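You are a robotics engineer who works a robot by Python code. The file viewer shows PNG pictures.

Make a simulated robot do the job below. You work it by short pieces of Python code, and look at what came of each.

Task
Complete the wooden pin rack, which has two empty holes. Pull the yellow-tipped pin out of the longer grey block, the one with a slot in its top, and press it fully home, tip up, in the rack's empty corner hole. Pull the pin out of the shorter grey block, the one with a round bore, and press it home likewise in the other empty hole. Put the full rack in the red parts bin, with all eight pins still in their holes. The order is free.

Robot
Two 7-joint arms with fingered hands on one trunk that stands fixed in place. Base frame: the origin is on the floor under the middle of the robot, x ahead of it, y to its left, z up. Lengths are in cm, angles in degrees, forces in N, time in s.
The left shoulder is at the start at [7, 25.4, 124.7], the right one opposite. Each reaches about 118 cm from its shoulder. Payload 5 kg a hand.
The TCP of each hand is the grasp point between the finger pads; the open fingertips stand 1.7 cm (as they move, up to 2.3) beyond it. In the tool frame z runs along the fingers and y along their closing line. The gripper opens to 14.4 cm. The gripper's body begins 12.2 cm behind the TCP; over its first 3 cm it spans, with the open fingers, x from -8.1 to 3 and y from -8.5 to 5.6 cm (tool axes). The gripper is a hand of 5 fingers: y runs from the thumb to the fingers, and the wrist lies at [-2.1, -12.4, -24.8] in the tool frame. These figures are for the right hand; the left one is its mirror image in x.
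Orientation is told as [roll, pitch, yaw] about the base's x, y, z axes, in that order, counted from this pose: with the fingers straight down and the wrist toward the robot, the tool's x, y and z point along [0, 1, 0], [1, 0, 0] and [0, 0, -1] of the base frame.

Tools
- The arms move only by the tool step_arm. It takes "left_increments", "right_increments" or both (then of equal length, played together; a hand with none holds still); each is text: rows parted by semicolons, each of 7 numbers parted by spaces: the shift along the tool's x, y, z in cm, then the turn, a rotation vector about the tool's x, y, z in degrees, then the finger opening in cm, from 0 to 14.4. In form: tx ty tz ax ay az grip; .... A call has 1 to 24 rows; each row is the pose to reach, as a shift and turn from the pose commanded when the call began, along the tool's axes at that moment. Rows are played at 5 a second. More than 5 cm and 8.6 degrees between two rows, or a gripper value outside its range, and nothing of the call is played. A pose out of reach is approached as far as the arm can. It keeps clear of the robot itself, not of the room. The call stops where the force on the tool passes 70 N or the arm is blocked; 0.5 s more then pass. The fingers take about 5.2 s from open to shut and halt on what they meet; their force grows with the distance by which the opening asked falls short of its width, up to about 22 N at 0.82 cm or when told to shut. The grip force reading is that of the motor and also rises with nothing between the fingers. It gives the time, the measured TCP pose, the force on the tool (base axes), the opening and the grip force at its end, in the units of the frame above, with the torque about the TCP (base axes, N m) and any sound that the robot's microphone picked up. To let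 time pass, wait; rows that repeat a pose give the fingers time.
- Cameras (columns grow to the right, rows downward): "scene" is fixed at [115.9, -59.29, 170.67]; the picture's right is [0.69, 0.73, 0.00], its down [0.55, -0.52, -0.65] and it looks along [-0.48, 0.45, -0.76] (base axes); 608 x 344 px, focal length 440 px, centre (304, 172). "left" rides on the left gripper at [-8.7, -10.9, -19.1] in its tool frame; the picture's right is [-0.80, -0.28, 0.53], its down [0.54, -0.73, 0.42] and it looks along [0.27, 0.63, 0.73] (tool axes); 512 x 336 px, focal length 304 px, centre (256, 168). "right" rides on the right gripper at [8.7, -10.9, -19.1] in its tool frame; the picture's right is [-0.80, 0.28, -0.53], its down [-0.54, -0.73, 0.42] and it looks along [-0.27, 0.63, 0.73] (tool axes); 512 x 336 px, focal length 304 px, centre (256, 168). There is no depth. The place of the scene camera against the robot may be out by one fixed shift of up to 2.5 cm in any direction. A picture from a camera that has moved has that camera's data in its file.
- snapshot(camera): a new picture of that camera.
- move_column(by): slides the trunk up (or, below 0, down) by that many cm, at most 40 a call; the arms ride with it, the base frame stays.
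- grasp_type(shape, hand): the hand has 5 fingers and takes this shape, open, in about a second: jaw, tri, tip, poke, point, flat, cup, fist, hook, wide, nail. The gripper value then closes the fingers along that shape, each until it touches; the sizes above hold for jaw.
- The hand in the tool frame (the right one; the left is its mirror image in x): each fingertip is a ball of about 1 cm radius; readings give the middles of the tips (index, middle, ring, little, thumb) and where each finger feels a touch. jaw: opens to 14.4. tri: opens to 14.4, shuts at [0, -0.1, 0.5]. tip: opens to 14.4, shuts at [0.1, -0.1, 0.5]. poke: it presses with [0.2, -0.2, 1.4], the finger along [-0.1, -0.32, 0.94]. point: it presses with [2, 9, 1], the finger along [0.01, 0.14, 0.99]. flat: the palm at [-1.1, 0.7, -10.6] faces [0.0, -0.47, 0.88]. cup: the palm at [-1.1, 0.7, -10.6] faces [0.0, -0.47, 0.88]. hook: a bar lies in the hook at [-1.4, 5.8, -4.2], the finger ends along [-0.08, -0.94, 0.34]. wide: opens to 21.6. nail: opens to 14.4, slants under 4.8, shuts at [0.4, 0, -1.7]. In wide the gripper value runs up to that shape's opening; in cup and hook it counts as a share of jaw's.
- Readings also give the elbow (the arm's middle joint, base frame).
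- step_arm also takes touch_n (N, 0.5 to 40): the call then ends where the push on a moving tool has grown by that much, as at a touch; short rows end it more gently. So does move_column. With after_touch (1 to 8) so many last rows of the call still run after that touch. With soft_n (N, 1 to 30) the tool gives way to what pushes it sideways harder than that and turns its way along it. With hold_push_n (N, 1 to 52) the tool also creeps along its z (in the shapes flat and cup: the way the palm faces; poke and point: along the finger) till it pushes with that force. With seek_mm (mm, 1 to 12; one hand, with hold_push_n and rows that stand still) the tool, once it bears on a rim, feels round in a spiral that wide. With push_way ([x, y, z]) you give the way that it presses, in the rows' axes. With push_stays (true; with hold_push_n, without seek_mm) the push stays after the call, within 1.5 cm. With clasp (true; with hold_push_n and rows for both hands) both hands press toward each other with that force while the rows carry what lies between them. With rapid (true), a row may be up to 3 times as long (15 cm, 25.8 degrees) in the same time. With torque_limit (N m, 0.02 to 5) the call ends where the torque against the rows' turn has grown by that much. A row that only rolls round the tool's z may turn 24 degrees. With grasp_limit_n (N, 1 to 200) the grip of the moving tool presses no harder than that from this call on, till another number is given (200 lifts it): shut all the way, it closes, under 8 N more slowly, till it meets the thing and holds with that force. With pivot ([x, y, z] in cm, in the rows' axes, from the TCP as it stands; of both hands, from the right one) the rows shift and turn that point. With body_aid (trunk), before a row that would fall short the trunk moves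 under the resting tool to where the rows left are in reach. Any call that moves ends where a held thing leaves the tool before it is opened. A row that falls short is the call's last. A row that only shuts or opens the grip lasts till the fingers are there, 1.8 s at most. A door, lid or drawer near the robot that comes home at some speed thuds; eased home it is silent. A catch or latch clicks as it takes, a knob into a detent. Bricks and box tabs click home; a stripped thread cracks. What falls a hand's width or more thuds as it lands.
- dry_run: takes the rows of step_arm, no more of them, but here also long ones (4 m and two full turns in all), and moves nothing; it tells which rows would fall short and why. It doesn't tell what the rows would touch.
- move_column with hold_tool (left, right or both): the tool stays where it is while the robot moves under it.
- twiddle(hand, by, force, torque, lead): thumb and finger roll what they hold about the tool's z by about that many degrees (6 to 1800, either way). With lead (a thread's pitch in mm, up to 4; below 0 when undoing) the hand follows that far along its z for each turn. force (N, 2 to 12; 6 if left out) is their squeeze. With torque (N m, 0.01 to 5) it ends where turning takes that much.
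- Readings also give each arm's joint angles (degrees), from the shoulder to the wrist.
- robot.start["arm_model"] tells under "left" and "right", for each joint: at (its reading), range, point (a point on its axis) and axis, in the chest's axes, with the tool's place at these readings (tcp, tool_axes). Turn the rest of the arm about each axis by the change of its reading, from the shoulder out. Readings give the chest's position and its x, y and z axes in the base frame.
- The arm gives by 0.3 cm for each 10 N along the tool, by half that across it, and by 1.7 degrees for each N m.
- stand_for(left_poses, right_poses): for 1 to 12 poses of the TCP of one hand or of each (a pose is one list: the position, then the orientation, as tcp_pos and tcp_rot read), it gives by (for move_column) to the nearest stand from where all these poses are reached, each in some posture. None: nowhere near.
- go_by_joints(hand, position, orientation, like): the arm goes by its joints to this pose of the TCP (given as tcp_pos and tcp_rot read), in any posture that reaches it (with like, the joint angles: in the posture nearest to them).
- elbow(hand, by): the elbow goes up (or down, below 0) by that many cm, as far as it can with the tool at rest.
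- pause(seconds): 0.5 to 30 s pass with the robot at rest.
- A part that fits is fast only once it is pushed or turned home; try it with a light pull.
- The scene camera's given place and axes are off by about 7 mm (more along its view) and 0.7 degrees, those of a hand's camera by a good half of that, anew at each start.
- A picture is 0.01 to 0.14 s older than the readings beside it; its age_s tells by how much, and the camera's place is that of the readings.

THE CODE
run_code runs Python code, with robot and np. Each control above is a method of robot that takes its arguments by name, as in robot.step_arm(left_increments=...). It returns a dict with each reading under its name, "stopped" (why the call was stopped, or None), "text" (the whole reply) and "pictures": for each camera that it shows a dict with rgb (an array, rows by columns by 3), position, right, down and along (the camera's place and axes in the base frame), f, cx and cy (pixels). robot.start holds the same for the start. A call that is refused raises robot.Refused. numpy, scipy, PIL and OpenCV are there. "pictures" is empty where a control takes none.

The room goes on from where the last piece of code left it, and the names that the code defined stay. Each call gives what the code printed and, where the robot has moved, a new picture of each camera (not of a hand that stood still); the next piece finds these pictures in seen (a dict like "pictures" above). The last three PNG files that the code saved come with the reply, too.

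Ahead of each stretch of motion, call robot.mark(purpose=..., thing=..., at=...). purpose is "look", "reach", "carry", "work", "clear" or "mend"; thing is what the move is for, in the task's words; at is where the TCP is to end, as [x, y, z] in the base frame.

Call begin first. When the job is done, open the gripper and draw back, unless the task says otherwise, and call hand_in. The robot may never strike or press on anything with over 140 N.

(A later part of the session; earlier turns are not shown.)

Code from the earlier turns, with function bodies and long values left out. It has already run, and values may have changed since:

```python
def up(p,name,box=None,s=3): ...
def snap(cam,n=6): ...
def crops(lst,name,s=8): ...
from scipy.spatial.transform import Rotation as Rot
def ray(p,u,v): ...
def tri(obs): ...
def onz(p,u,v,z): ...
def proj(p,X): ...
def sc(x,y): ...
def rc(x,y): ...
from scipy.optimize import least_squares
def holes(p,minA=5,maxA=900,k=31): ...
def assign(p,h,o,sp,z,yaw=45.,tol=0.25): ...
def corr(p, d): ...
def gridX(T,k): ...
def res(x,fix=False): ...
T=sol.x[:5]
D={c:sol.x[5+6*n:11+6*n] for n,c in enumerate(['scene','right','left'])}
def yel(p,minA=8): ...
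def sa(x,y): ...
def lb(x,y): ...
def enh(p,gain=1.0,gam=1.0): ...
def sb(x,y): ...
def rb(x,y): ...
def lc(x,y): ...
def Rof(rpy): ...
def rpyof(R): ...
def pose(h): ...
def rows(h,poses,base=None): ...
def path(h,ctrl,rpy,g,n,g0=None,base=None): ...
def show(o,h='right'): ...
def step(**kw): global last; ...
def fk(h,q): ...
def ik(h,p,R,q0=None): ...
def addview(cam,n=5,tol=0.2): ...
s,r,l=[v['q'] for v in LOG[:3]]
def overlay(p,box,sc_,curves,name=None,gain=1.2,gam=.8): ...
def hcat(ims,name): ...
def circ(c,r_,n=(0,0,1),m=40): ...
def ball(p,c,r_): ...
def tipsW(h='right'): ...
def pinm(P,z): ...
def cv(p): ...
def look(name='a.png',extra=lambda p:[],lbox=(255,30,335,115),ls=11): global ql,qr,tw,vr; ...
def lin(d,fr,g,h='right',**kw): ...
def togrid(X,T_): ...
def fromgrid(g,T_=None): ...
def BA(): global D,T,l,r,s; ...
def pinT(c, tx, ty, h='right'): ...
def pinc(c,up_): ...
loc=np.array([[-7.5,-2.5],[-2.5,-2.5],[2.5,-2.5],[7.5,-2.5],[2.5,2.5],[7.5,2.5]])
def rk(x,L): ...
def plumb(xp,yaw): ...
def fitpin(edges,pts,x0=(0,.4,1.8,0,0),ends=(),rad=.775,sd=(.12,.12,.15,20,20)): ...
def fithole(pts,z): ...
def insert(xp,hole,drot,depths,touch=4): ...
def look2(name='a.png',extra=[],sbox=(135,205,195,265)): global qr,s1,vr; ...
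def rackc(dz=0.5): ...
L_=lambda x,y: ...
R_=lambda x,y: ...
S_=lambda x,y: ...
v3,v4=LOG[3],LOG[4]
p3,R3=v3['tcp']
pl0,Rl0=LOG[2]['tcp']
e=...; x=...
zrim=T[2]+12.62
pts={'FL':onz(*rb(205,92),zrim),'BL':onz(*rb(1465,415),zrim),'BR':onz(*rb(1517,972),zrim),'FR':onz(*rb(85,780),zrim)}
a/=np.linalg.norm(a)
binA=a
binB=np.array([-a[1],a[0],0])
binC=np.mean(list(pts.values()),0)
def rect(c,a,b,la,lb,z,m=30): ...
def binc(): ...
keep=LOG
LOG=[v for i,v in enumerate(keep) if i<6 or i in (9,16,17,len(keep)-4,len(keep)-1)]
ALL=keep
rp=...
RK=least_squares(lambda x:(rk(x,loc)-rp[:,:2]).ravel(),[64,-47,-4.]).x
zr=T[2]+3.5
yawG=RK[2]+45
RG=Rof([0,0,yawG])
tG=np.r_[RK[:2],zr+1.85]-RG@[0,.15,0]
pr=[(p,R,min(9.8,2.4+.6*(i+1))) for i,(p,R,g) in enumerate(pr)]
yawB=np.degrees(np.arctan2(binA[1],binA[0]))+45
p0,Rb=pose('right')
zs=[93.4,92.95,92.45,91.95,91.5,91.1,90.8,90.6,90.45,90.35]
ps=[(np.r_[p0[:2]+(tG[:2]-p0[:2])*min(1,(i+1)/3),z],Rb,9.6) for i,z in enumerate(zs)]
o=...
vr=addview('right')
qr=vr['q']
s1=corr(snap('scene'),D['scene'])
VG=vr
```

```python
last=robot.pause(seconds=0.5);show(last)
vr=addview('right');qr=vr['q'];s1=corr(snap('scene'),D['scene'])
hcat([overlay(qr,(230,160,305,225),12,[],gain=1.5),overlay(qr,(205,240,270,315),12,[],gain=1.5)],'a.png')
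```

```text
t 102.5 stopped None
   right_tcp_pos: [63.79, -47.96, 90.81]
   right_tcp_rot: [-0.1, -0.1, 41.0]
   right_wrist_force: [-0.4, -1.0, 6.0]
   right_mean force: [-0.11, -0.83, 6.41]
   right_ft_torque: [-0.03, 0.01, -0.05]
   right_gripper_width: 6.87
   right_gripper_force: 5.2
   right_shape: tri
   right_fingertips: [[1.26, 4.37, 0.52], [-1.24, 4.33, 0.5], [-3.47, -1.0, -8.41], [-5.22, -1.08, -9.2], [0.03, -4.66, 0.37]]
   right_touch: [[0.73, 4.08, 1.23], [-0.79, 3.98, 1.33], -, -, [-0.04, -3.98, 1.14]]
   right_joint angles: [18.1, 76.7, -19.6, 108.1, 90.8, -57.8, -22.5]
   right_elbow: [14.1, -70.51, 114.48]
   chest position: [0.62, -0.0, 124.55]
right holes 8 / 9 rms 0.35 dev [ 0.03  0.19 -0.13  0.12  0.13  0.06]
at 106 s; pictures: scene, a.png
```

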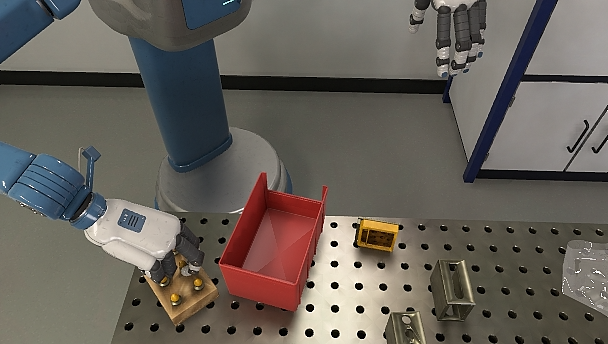

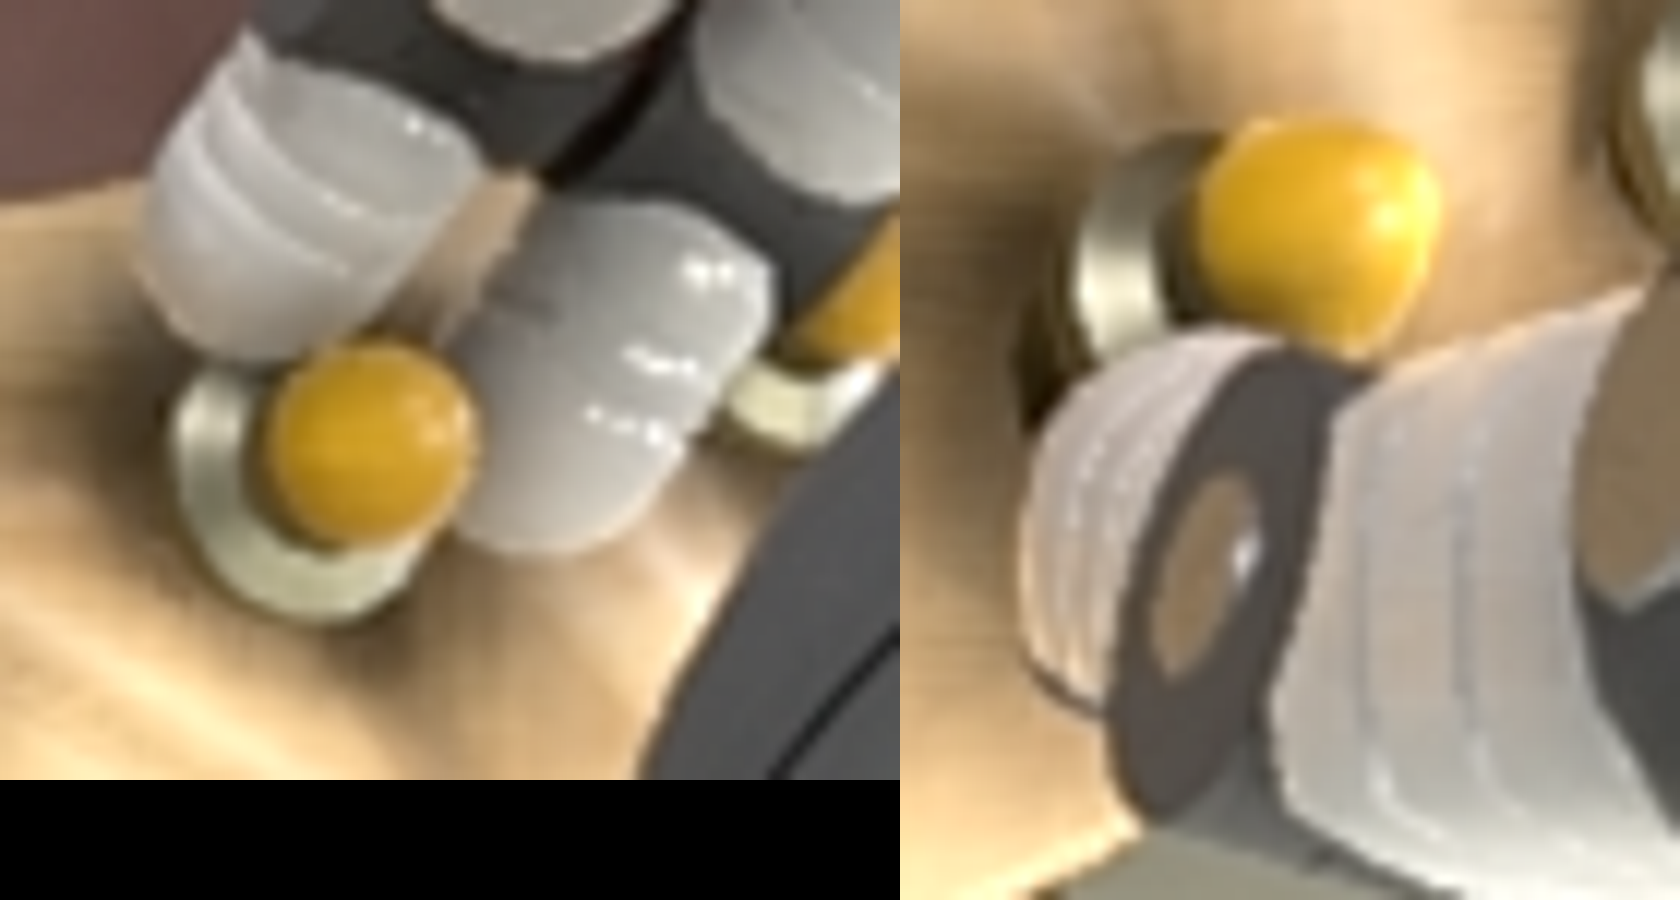

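```python
robot.mark(purpose='mend',thing='grip on the full pin rack',at=[63.8,-47.9,90.15])
o=step(right_increments='0 0 0 0 0 0 9.2');print(o['right_tcp_pos'],o['right_gripper_width'],o['stopped'],o.get('right_touch'))
o=step(right_increments='; '.join(['0 0 0 0 0 0 9.2']*4),hold_push_n=4);show(o)
vr=addview('right',n=3);qr=vr['q']
overlay(qr,(125,160,325,325),8,rackc(),'a.png')
```

```text
[63.78, -47.91, 90.81] 9.21 None None
t 109.5 stopped None
   right_tcp_pos: [63.8, -47.84, 90.37]
   right_tcp_rot: [0.0, -0.2, 41.1]
   right_wrist_force: [0.7, 0.0, 1.6]
   right_mean force: [-0.19, -0.08, 0.35]
   right_ft_torque: [0.01, -0.04, 0.0]
   right_gripper_width: 9.21
   right_gripper_force: 0.0
   right_shape: tri
   right_fingertips: [[1.15, 5.62, 0.57], [-1.27, 5.61, 0.52], [-3.51, -1.05, -7.92], [-5.21, -1.15, -8.78], [-0.01, -5.86, 0.44]]
   right_touch: [-, [-1.79, 5.5, 1.68], -, -, [0.43, -6.37, 1.68]]
   right_joint angles: [17.8, 76.5, -19.7, 108.0, 90.8, -57.4, -22.8]
   right_elbow: [13.67, -70.37, 114.3]
   right joints allow a turn about the tool's z of: [170.0, -160.0]
   chest position: [0.57, -0.15, 124.69]
right holes 8 / 9 rms 0.34 dev [ 0.19  0.15 -0.1   0.13 -0.09  0.01]
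at 109 s; pictures: scene, right, a.png
```

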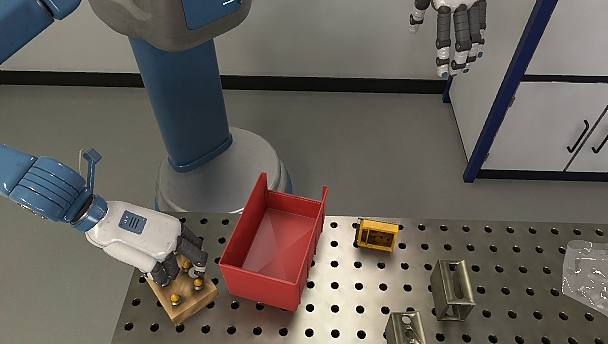

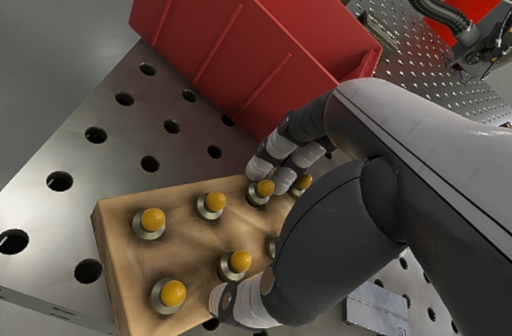

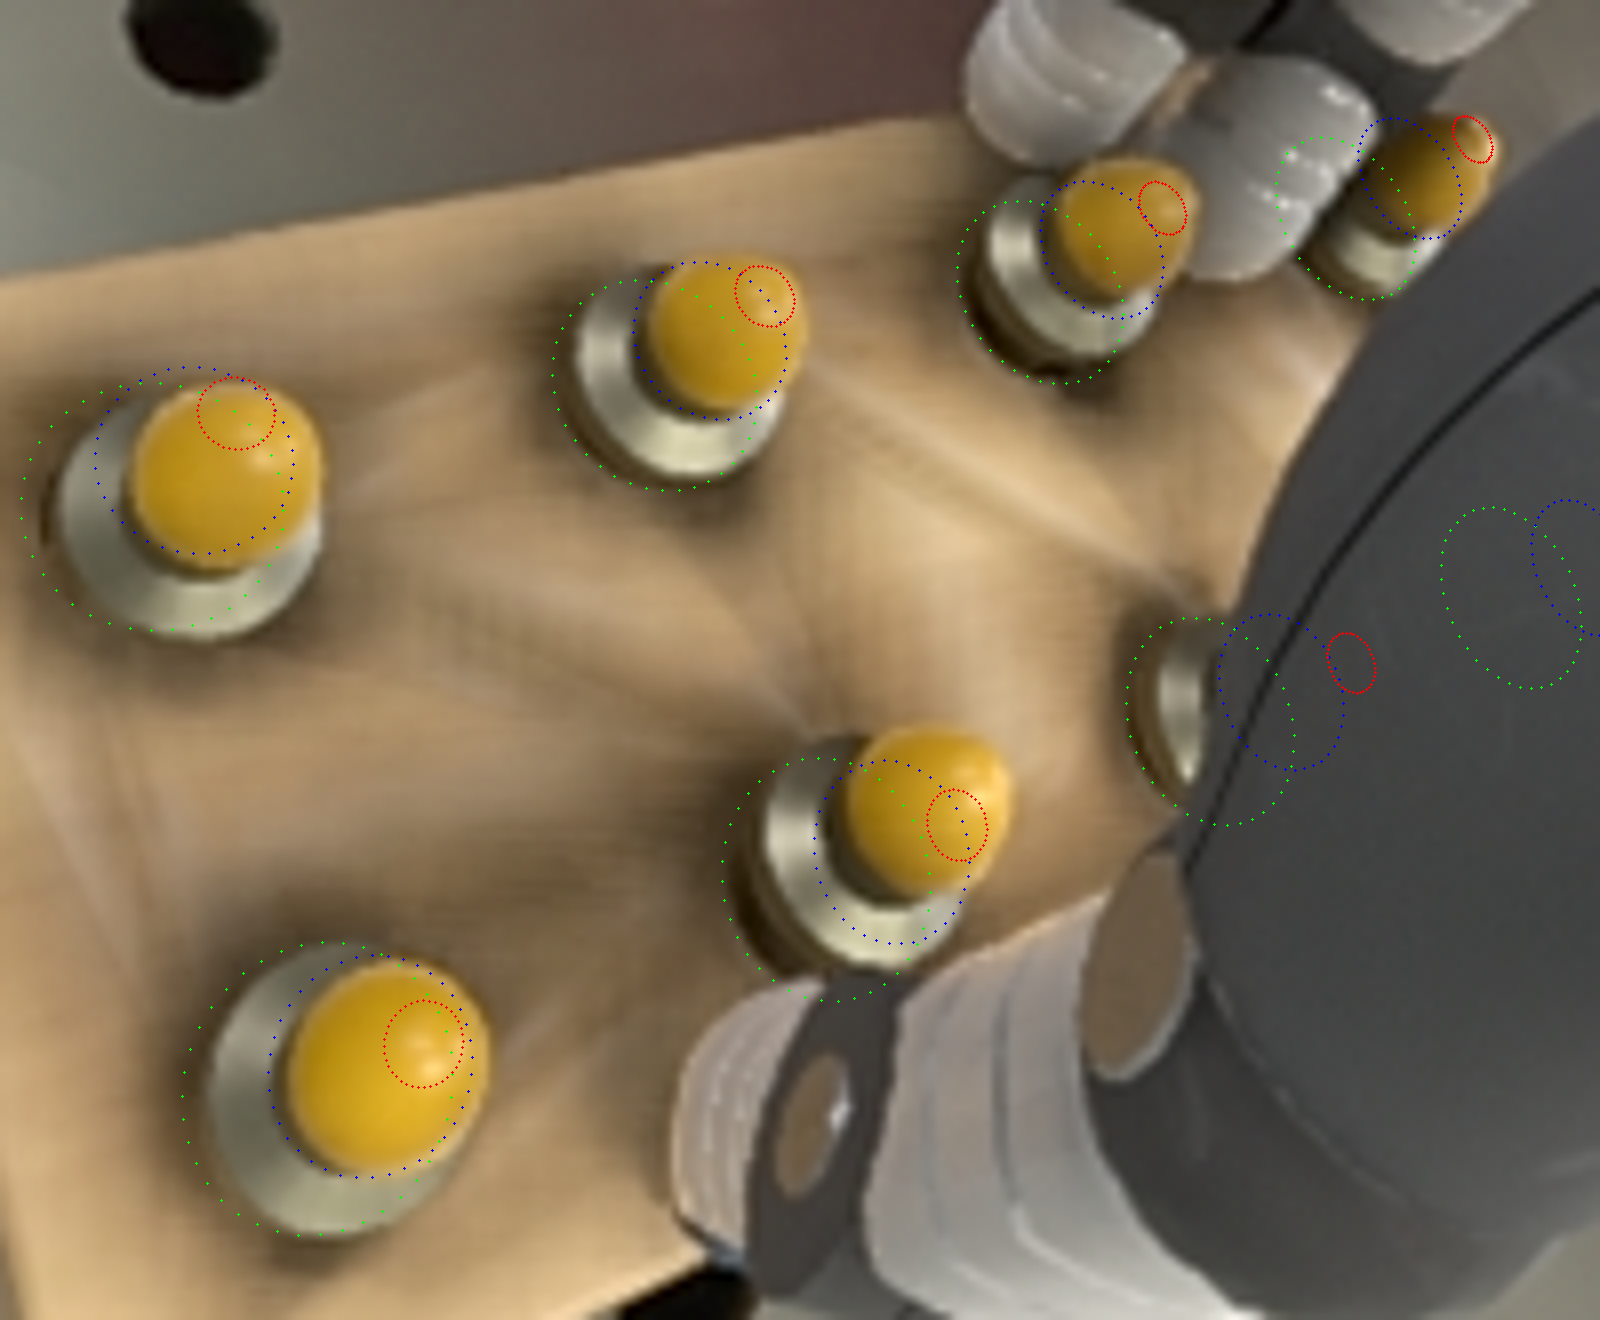

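```python
robot.mark(purpose='mend',thing='grip on the full pin rack',at=[63.9,-47.8,91.0])
o=lin([0,0,4.1],[.12,.4,.75,1],9.2)
last=robot.grasp_type(shape='tip',hand='right');show(last)
vr=addview('right',n=3);qr=vr['q'];s1=corr(snap('scene'),D['scene'])
hcat([overlay(qr,(110,130,330,336),5,rackc()),overlay(s1,(115,190,235,310),6,rackc())],'a.png')
```

```text
t 111.7 stopped None
   right_tcp_pos: [63.64, -47.92, 94.23]
   right_tcp_rot: [0.0, -0.2, 41.1]
   right_wrist_force: [0.0, 0.0, 0.9]
   right_ft_torque: [0.0, 0.0, -0.02]
   right_gripper_width: 12.98
   right_gripper_force: 0.0
   right_shape: tip
   right_fingertips: [[0.25, 8.1, 0.43], [-1.29, -0.43, -6.1], [-3.51, -1.05, -7.92], [-5.21, -1.15, -8.78], [0.21, -8.24, 0.32]]
   right_joint angles: [20.5, 77.6, -18.4, 108.9, 92.4, -60.8, -21.3]
   right_elbow: [13.66, -71.0, 115.63]
   chest position: [0.59, -0.15, 124.68]
right holes 12 / 13 rms 0.18 dev [-0.1   0.06 -0.02  0.15  0.2   0.03]
at 115 s; pictures: scene, right, a.png
```

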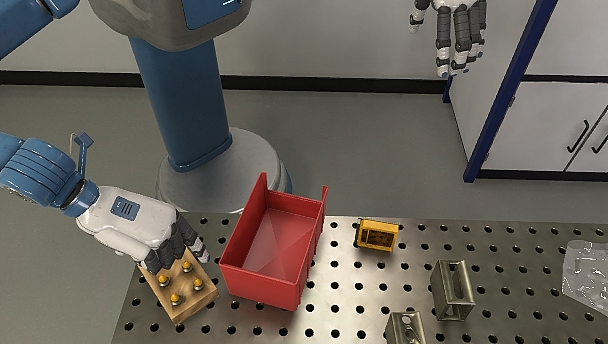

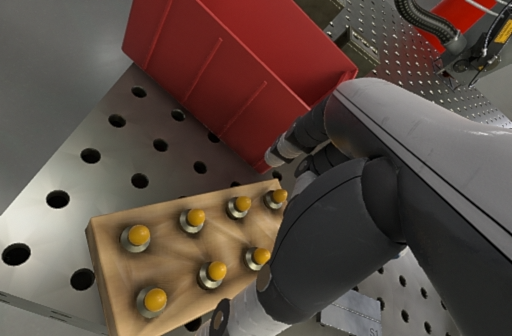

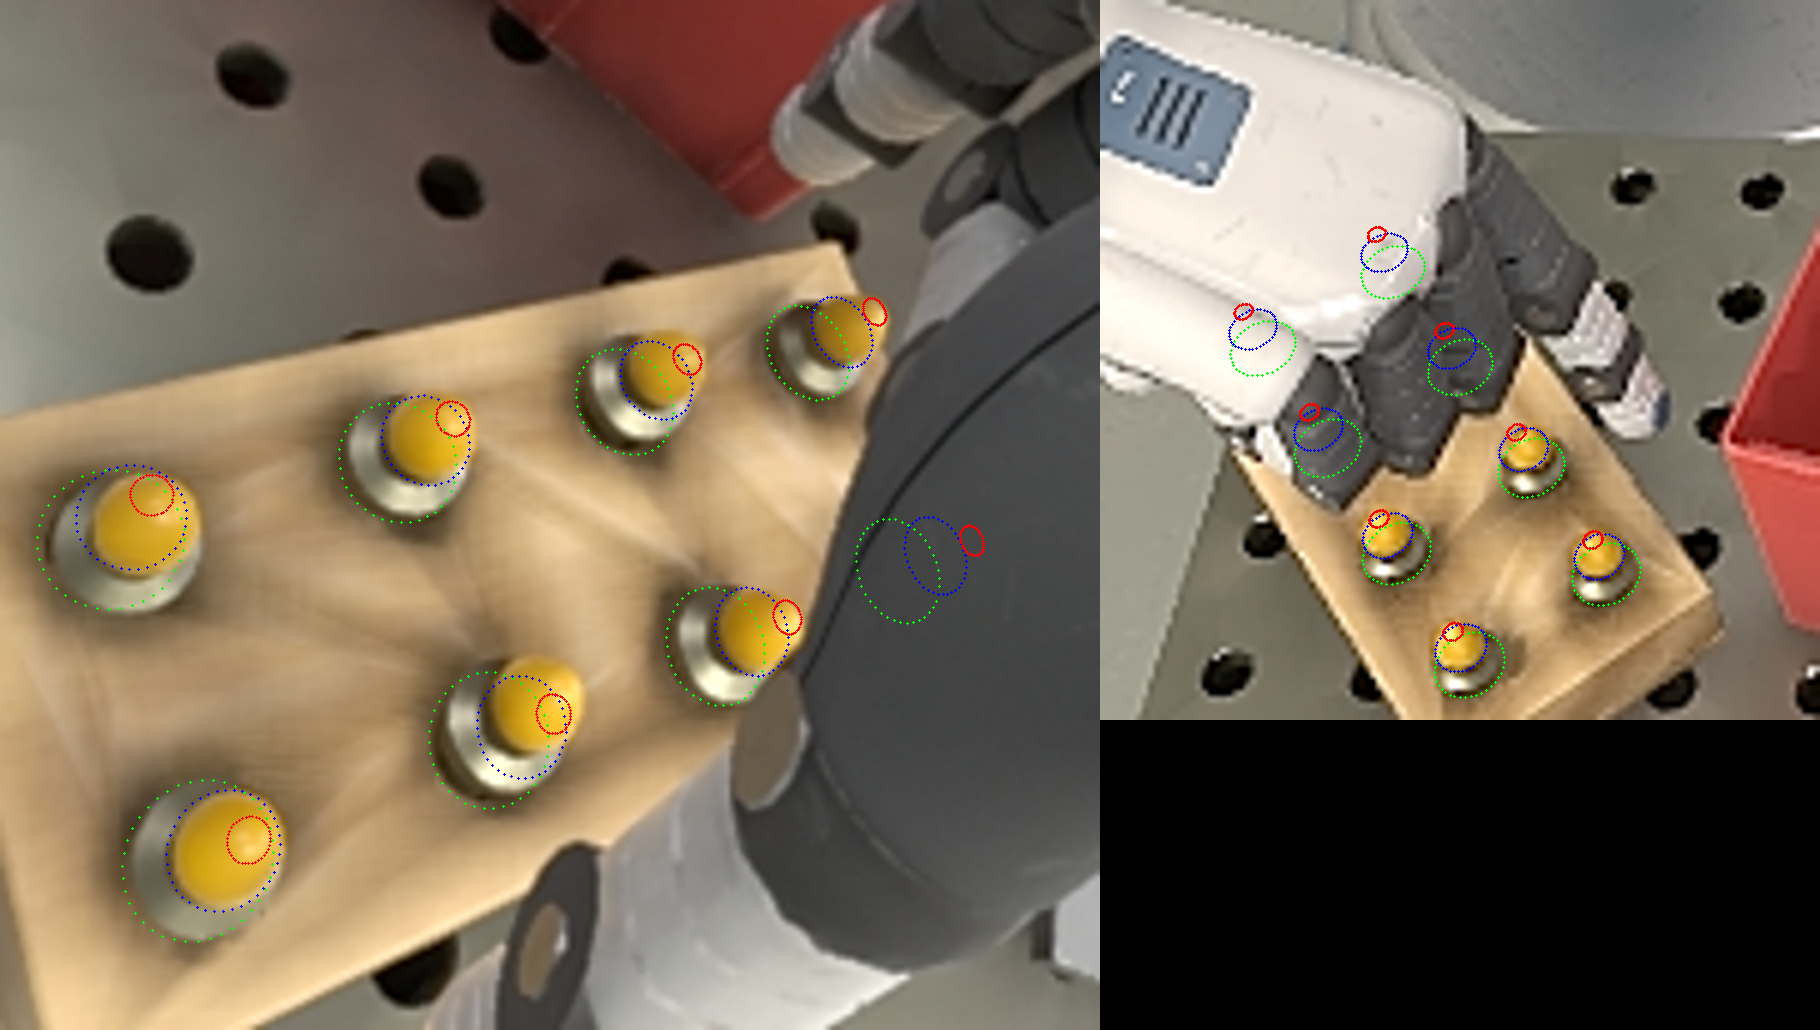

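```python
p0,Rb=pose('right');cR=RK[:2]+[.04,-.04]
tG=np.r_[cR,90.92]-Rb@[.2,-.05,0];print(tG)
n=10;fr=[.03,.1,.2,.33,.47,.61,.75,.87,.96,1]
ps=[(np.r_[p0[:2]+(tG[:2]-p0[:2])*min(1,2*f),p0[2]+(tG[2]-p0[2])*f],Rb,max(9.2,14.4-.6*(i+1))) for i,f in enumerate(fr)]
o=step(right_increments=rows('right',ps),touch_n=3);show(o)
vr=addview('right',n=3);qr=vr['q'];s1=corr(snap('scene',4),D['scene'])
p0,Rb=pose('right');print('pins in tool',(np.c_[rk(RK,[[-2.5,-2.5],[2.5,2.5]]),[90.5]*2]-p0)@Rb)
hcat([overlay(qr,(195,145,315,325),6,rackc()),overlay(s1,(150,230,220,300),13,rackc())],'a.png')
```

```text
[ 64.13 -47.9   90.92]
t 119.3 stopped None
   right_tcp_pos: [64.27, -47.68, 90.96]
   right_tcp_rot: [0.0, -0.1, 41.1]
   right_wrist_force: [-0.6, 0.0, 0.5]
   right_ft_torque: [-0.03, 0.0, -0.01]
   right_gripper_width: 9.76
   right_gripper_force: 7.2
   right_shape: tip
   right_fingertips: [[-0.05, 5.58, 0.61], [-1.21, -0.63, -6.72], [-3.51, -1.05, -7.92], [-5.21, -1.15, -8.78], [0.04, -5.87, 0.53]]
   right_joint angles: [19.3, 75.6, -19.7, 107.5, 90.4, -59.1, -22.5]
   right_elbow: [14.41, -70.38, 113.96]
   right joints allow a turn about the tool's z of: [170.0, -160.0]
   chest position: [0.59, -0.15, 124.68]
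right holes 8 / 9 rms 0.14 dev [ 0.03  0.19 -0.21  0.18  0.03 -0.08]
pins in tool [[ 0.2  -3.85  0.45]
 [ 0.17  3.22  0.47]]
at 119 s; pictures: scene, right, a.png
```

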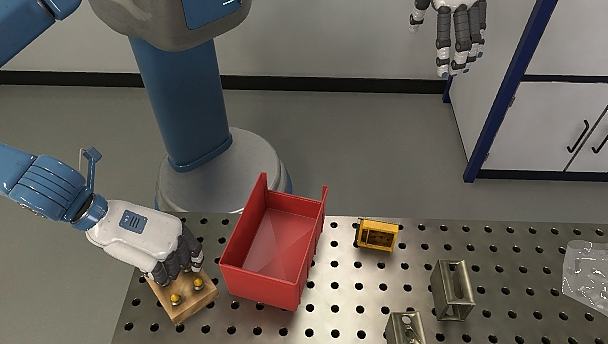

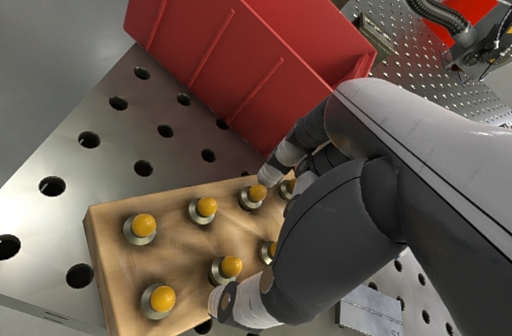

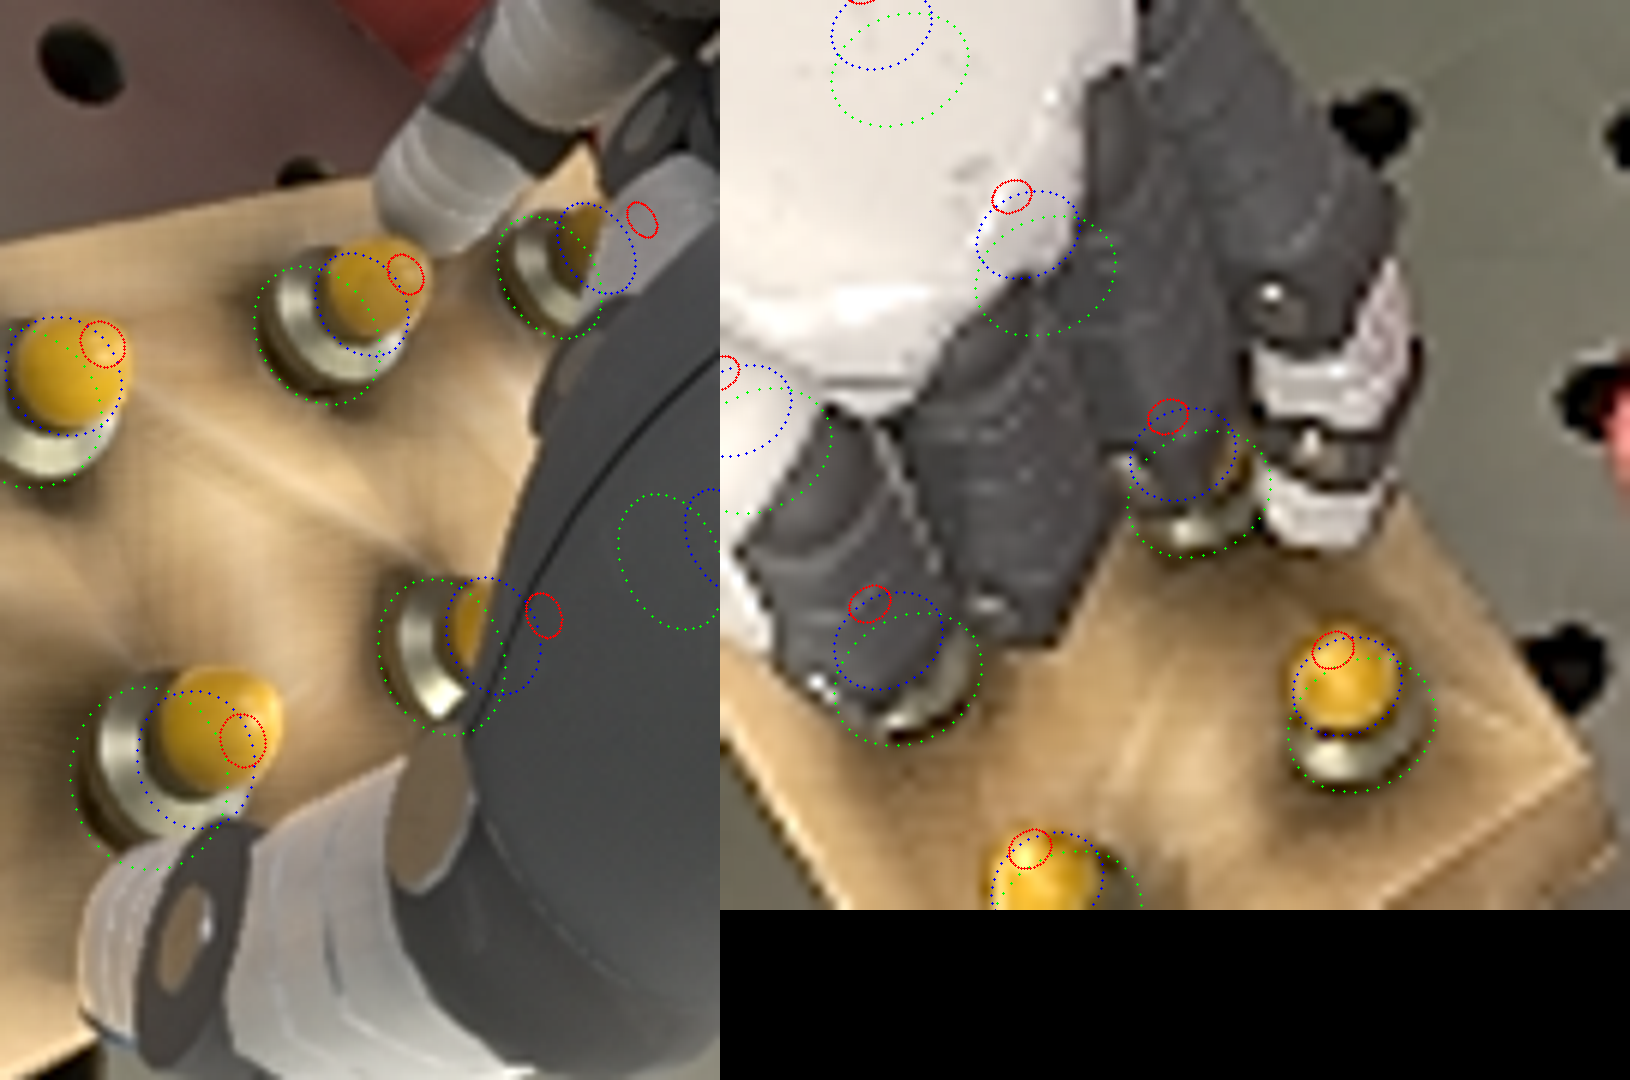

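```python
def camR(q):return np.stack([q['right'],q['down'],q['along']],1)
HE=[]
for v in ALL:
    if v['cam']=='right':
        q=corr(v['p'],D['right']);p_,R_t=v['tcp'];HE.append((R_t.T@(q['position']-p_),R_t.T@camR(q)))
heP=np.median([h[0] for h in HE],0);heR=Rot.from_matrix([h[1] for h in HE]).mean().as_matrix();print(heP,np.std([h[0] for h in HE],0))
def tcpc(v):
    q=v['q'];R=camR(q)@heR.T;return q['position']-R@heP,R
for v in [VG]+LOG[-4:]:
    p_,R=tcpc(v);print(v['tcp'][0],p_,rpyof(R),((np.c_[rk(RK,[[-2.5,-2.5],[2.5,2.5]]),[90.5]*2]-p_)@R).ravel())
```

```text
[  8.7  -11.47 -19.77] [0.07 0.11 0.08]
[ 63.79 -47.96  90.81] [ 63.67 -48.05  90.67] [-0.07 -0.25 41.03] [ 0.08 -3.15  0.15  0.06  3.92  0.19]
[ 63.79 -47.96  90.81] [ 63.67 -48.06  90.68] [-0.06 -0.22 41.04] [ 0.09 -3.15  0.17  0.06  3.92  0.19]
[ 63.8  -47.84  90.37] [ 63.77 -48.03  90.26] [ 0.07 -0.35 41.24] [ 0.14 -3.24 -0.26  0.1   3.83 -0.21]
[ 63.64 -47.92  94.23] [ 63.67 -48.02  94.16] [-0.09 -0.25 41.09] [ 0.07 -3.19  3.64  0.04  3.88  3.67]
[ 64.27 -47.68  90.96] [ 64.24 -47.97  90.88] [-0.   -0.32 41.21] [ 0.41 -3.63  0.36  0.36  3.44  0.4 ]
at 119 s; pictures: none, as the robot has not moved
```

```python
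o=step(right_increments='0.15 0 -0.1 0 0 0 9.0; 0.25 0 -0.17 0 0 0 8.7; 0.25 0 -0.17 0 0 0 0; 0.25 0 -0.17 0 0 0 0');show(o)
def lookG(name='a.png',n=2):
    global vr,qr
    vr=addview('right',n=n);qr=vr['q']
    hcat([overlay(qr,(120,150,320,336),5,[]),overlay(qr,(205,160,295,320),6,[],gain=1.5)],name)
lookG()
```

```text
t 125.7 stopped None
   right_tcp_pos: [64.09, -47.93, 91.06]
   right_tcp_rot: [0.1, 0.0, 41.2]
   right_wrist_force: [0.1, -0.9, -0.6]
   right_mean force: [0.07, -1.29, -0.49]
   right_ft_torque: [0.02, 0.01, 0.07]
   right_gripper_width: 6.39
   right_gripper_force: 21.5
   right_shape: tip
   right_fingertips: [[-0.01, 4.1, 0.59], [-1.24, -0.25, -8.4], [-3.5, -0.5, -9.28], [-5.34, -0.79, -9.99], [-0.02, -4.61, 0.32]]
   right_touch: [[0.13, 3.34, 0.62], -, -, -, [0.1, -3.95, 0.56]]
   right_joint angles: [19.1, 75.9, -19.6, 107.9, 90.4, -59.0, -22.3]
   right_elbow: [14.25, -70.63, 113.98]
   right joints allow a turn about the tool's z of: [170.0, -160.0]
   chest position: [0.6, -0.17, 124.68]
right holes 9 / 9 rms 0.19 dev [-0.03  0.18 -0.07  0.24  0.1   0.05]
at 126 s; pictures: scene, right, a.png
```

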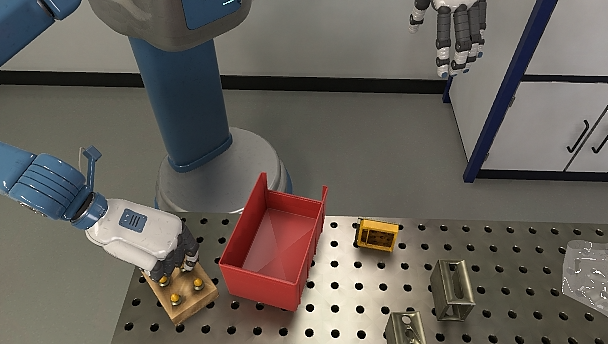

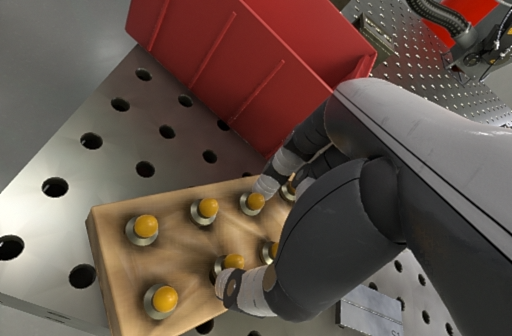

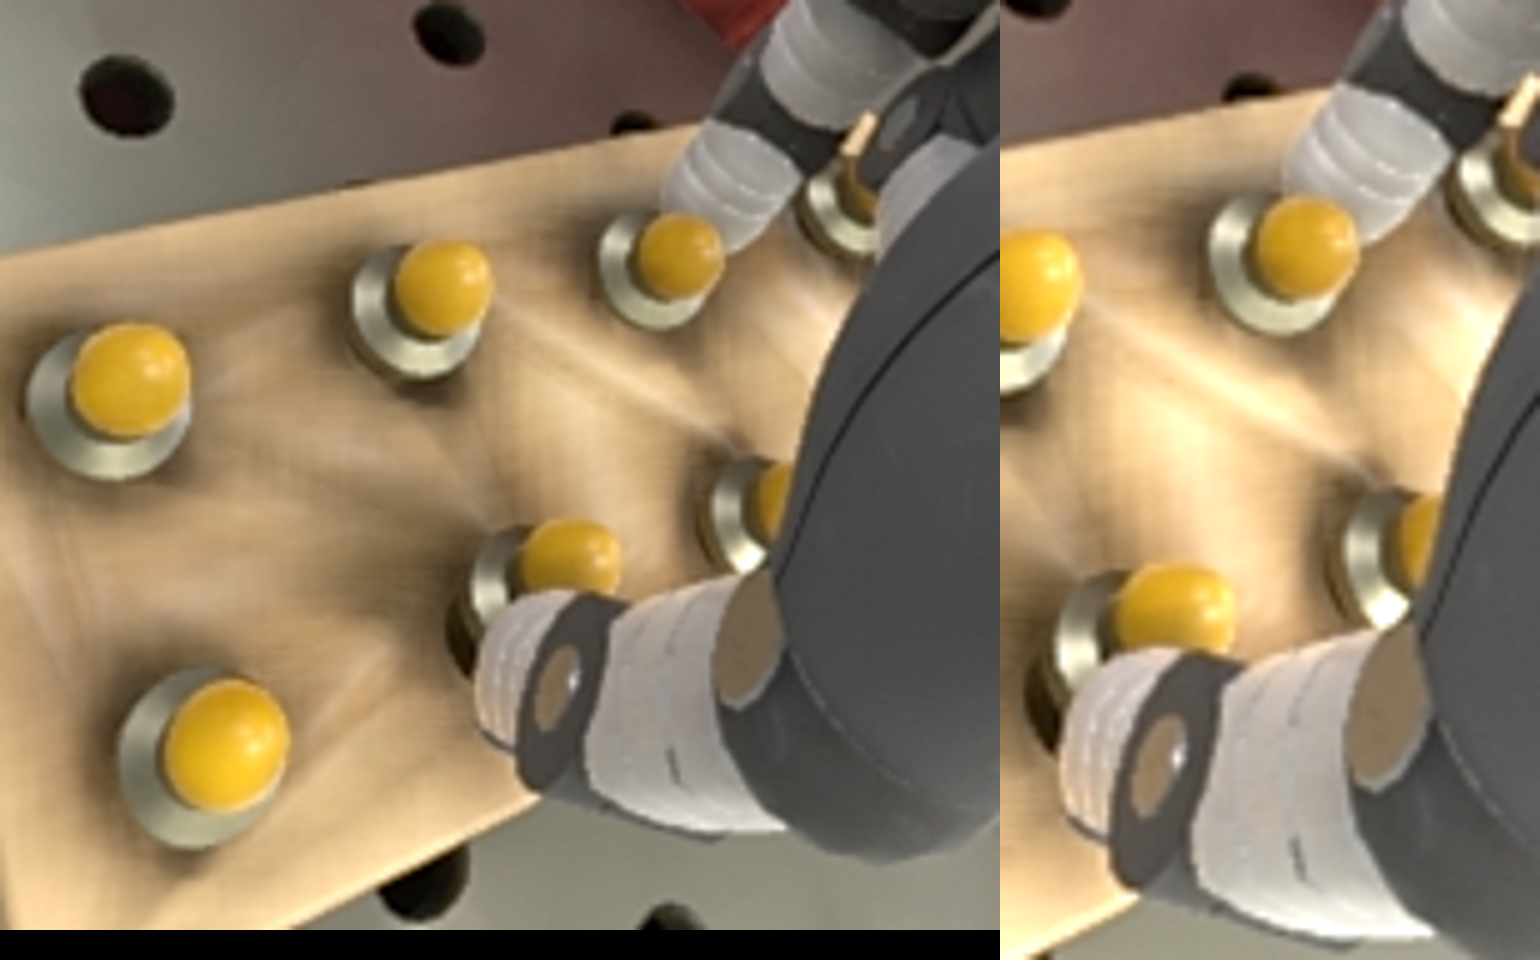

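```python
V0=vr
robot.mark(purpose='carry',thing='the full pin rack into the red parts bin',at=[75.3,-28.4,92.0])
o=lin([0,-.1,1.6],[.08,.2,.34,.5,.68,.86,1,1,1],0);show(o)
im1=np.asarray(robot.snapshot(camera='right')['pictures']['right']['rgb']).astype(float)
lookG()
def ypts(p):
    y=yel(p,40);return y[(y[:,1]>150)&(y[:,0]<320)]
print(ypts(V0['p']),'\n',ypts(dict(rgb=im1)),'\n',ypts(vr['p']))
```

```text
t 129.2 stopped None
   right_tcp_pos: [64.16, -47.91, 92.64]
   right_tcp_rot: [0.0, -0.1, 41.1]
   right_wrist_force: [0.6, 0.6, -0.2]
   right_mean force: [0.04, -0.03, 0.02]
   right_ft_torque: [-0.01, -0.02, 0.01]
   right_gripper_width: 0.94
   right_gripper_force: 0.1
   right_shape: tip
   right_fingertips: [[0.13, 1.54, 0.61], [-1.18, -0.55, -6.63], [-3.56, -0.99, -7.86], [-5.21, -1.16, -8.81], [-0.02, -1.62, 0.42]]
   right_joint angles: [20.2, 76.3, -19.1, 108.1, 91.2, -60.3, -21.8]
   right_elbow: [14.36, -70.45, 114.59]
   right joints allow a turn about the tool's z of: [170.0, -160.0]
   chest position: [0.6, -0.15, 124.68]
right holes 12 / 13 rms 0.17 dev [-0.05  0.16  0.03  0.19  0.24  0.07]
[[255.52 201.59 196.  ]
 [208.45 207.33 276.  ]
 [146.04 226.14 417.  ]
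 [274.59 249.03  58.  ]
 [233.48 261.32 219.  ]
 [165.46 299.01 497.  ]] 
 [[240.78 198.22 144.  ]
 [191.47 212.53 264.  ]
 [128.73 231.55 396.  ]
 [210.34 278.09 317.  ]
 [146.25 302.08 451.  ]] 
 [[240.91 197.61 130.  ]
 [191.47 212.39 263.  ]
 [128.81 231.43 397.  ]
 [210.4  278.03 317.  ]
 [146.42 301.88 461.  ]]
at 129 s; pictures: scene, right, a.png
```

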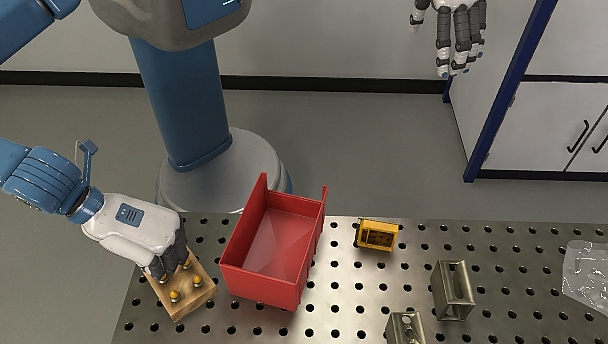

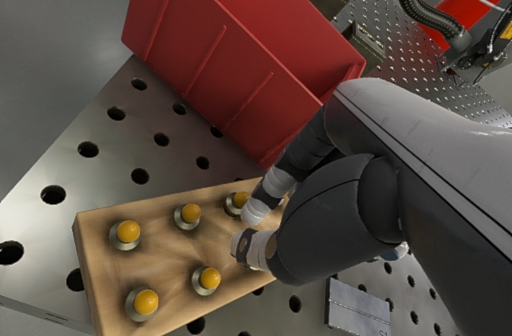

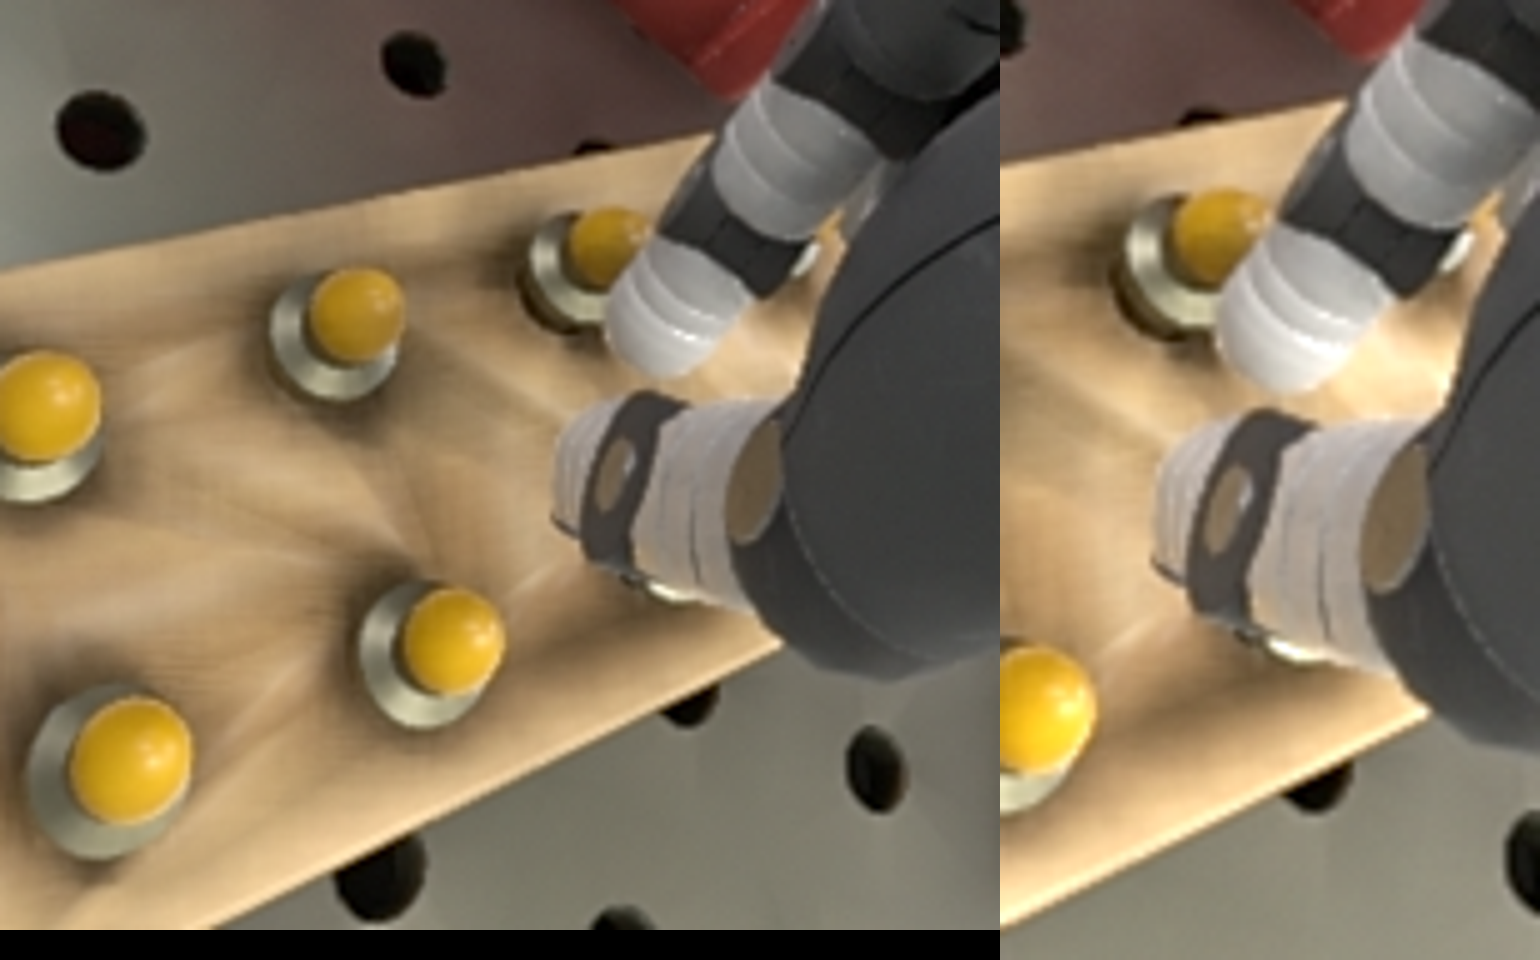

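```python
vr=addview('right',n=5);qr=vr['q'];s1=corr(snap('scene',6),D['scene'])
def rackbox(x,z=None):
    a=np.array([np.cos(np.radians(x[2])),np.sin(np.radians(x[2])),0]);b=np.array([-a[1],a[0],0]);return [(rect(x,a,b,10,5,zr if z is None else z),(0,255,255))]
for v in (V0,vr):
    print(np.array([onz(v['q'],u,w,zr+2.05)[:2] for u,w,_ in ypts(v['p'])]).round(2).tolist())
hcat([overlay(qr,(65,160,315,336),5,rackc()+rackbox(RK)),overlay(s1,(135,240,225,330),7,rackc()+rackbox(RK))],'a.png')
overlay(V0['q'],(65,160,315,336),5,rackc()+rackbox(RK),'b.png')
# middle finger in tri at 9.5
Rq=Rof([-.1,-.1,41.1]);pq=np.array([63.85,-47.74,93.72])
for n,px,xx in [('mid PIP',(573,447),-2.3),('mid DIP',(580,517),-2.3)]:
    o_,d_=ray(s1,115+px[0]/7,190+px[1]/7);o_=Rq.T@(o_-pq);d_=Rq.T@d_;print(n,o_+d_*(xx-o_[0])/d_[0])
```

```text
right holes 12 / 13 rms 0.18 dev [-0.05  0.16  0.03  0.19  0.24  0.07]
[[65.98, -45.88], [61.53, -45.08], [56.63, -44.98], [65.7, -50.1], [61.69, -49.52], [56.2, -49.72]]
[[65.95, -44.95], [60.93, -44.79], [56.0, -44.69], [60.32, -49.95], [55.58, -49.46]]
mid PIP [-2.3   8.15 -5.36]
mid DIP [-2.3   7.64 -1.62]
at 129 s; pictures: a.png, b.png
```

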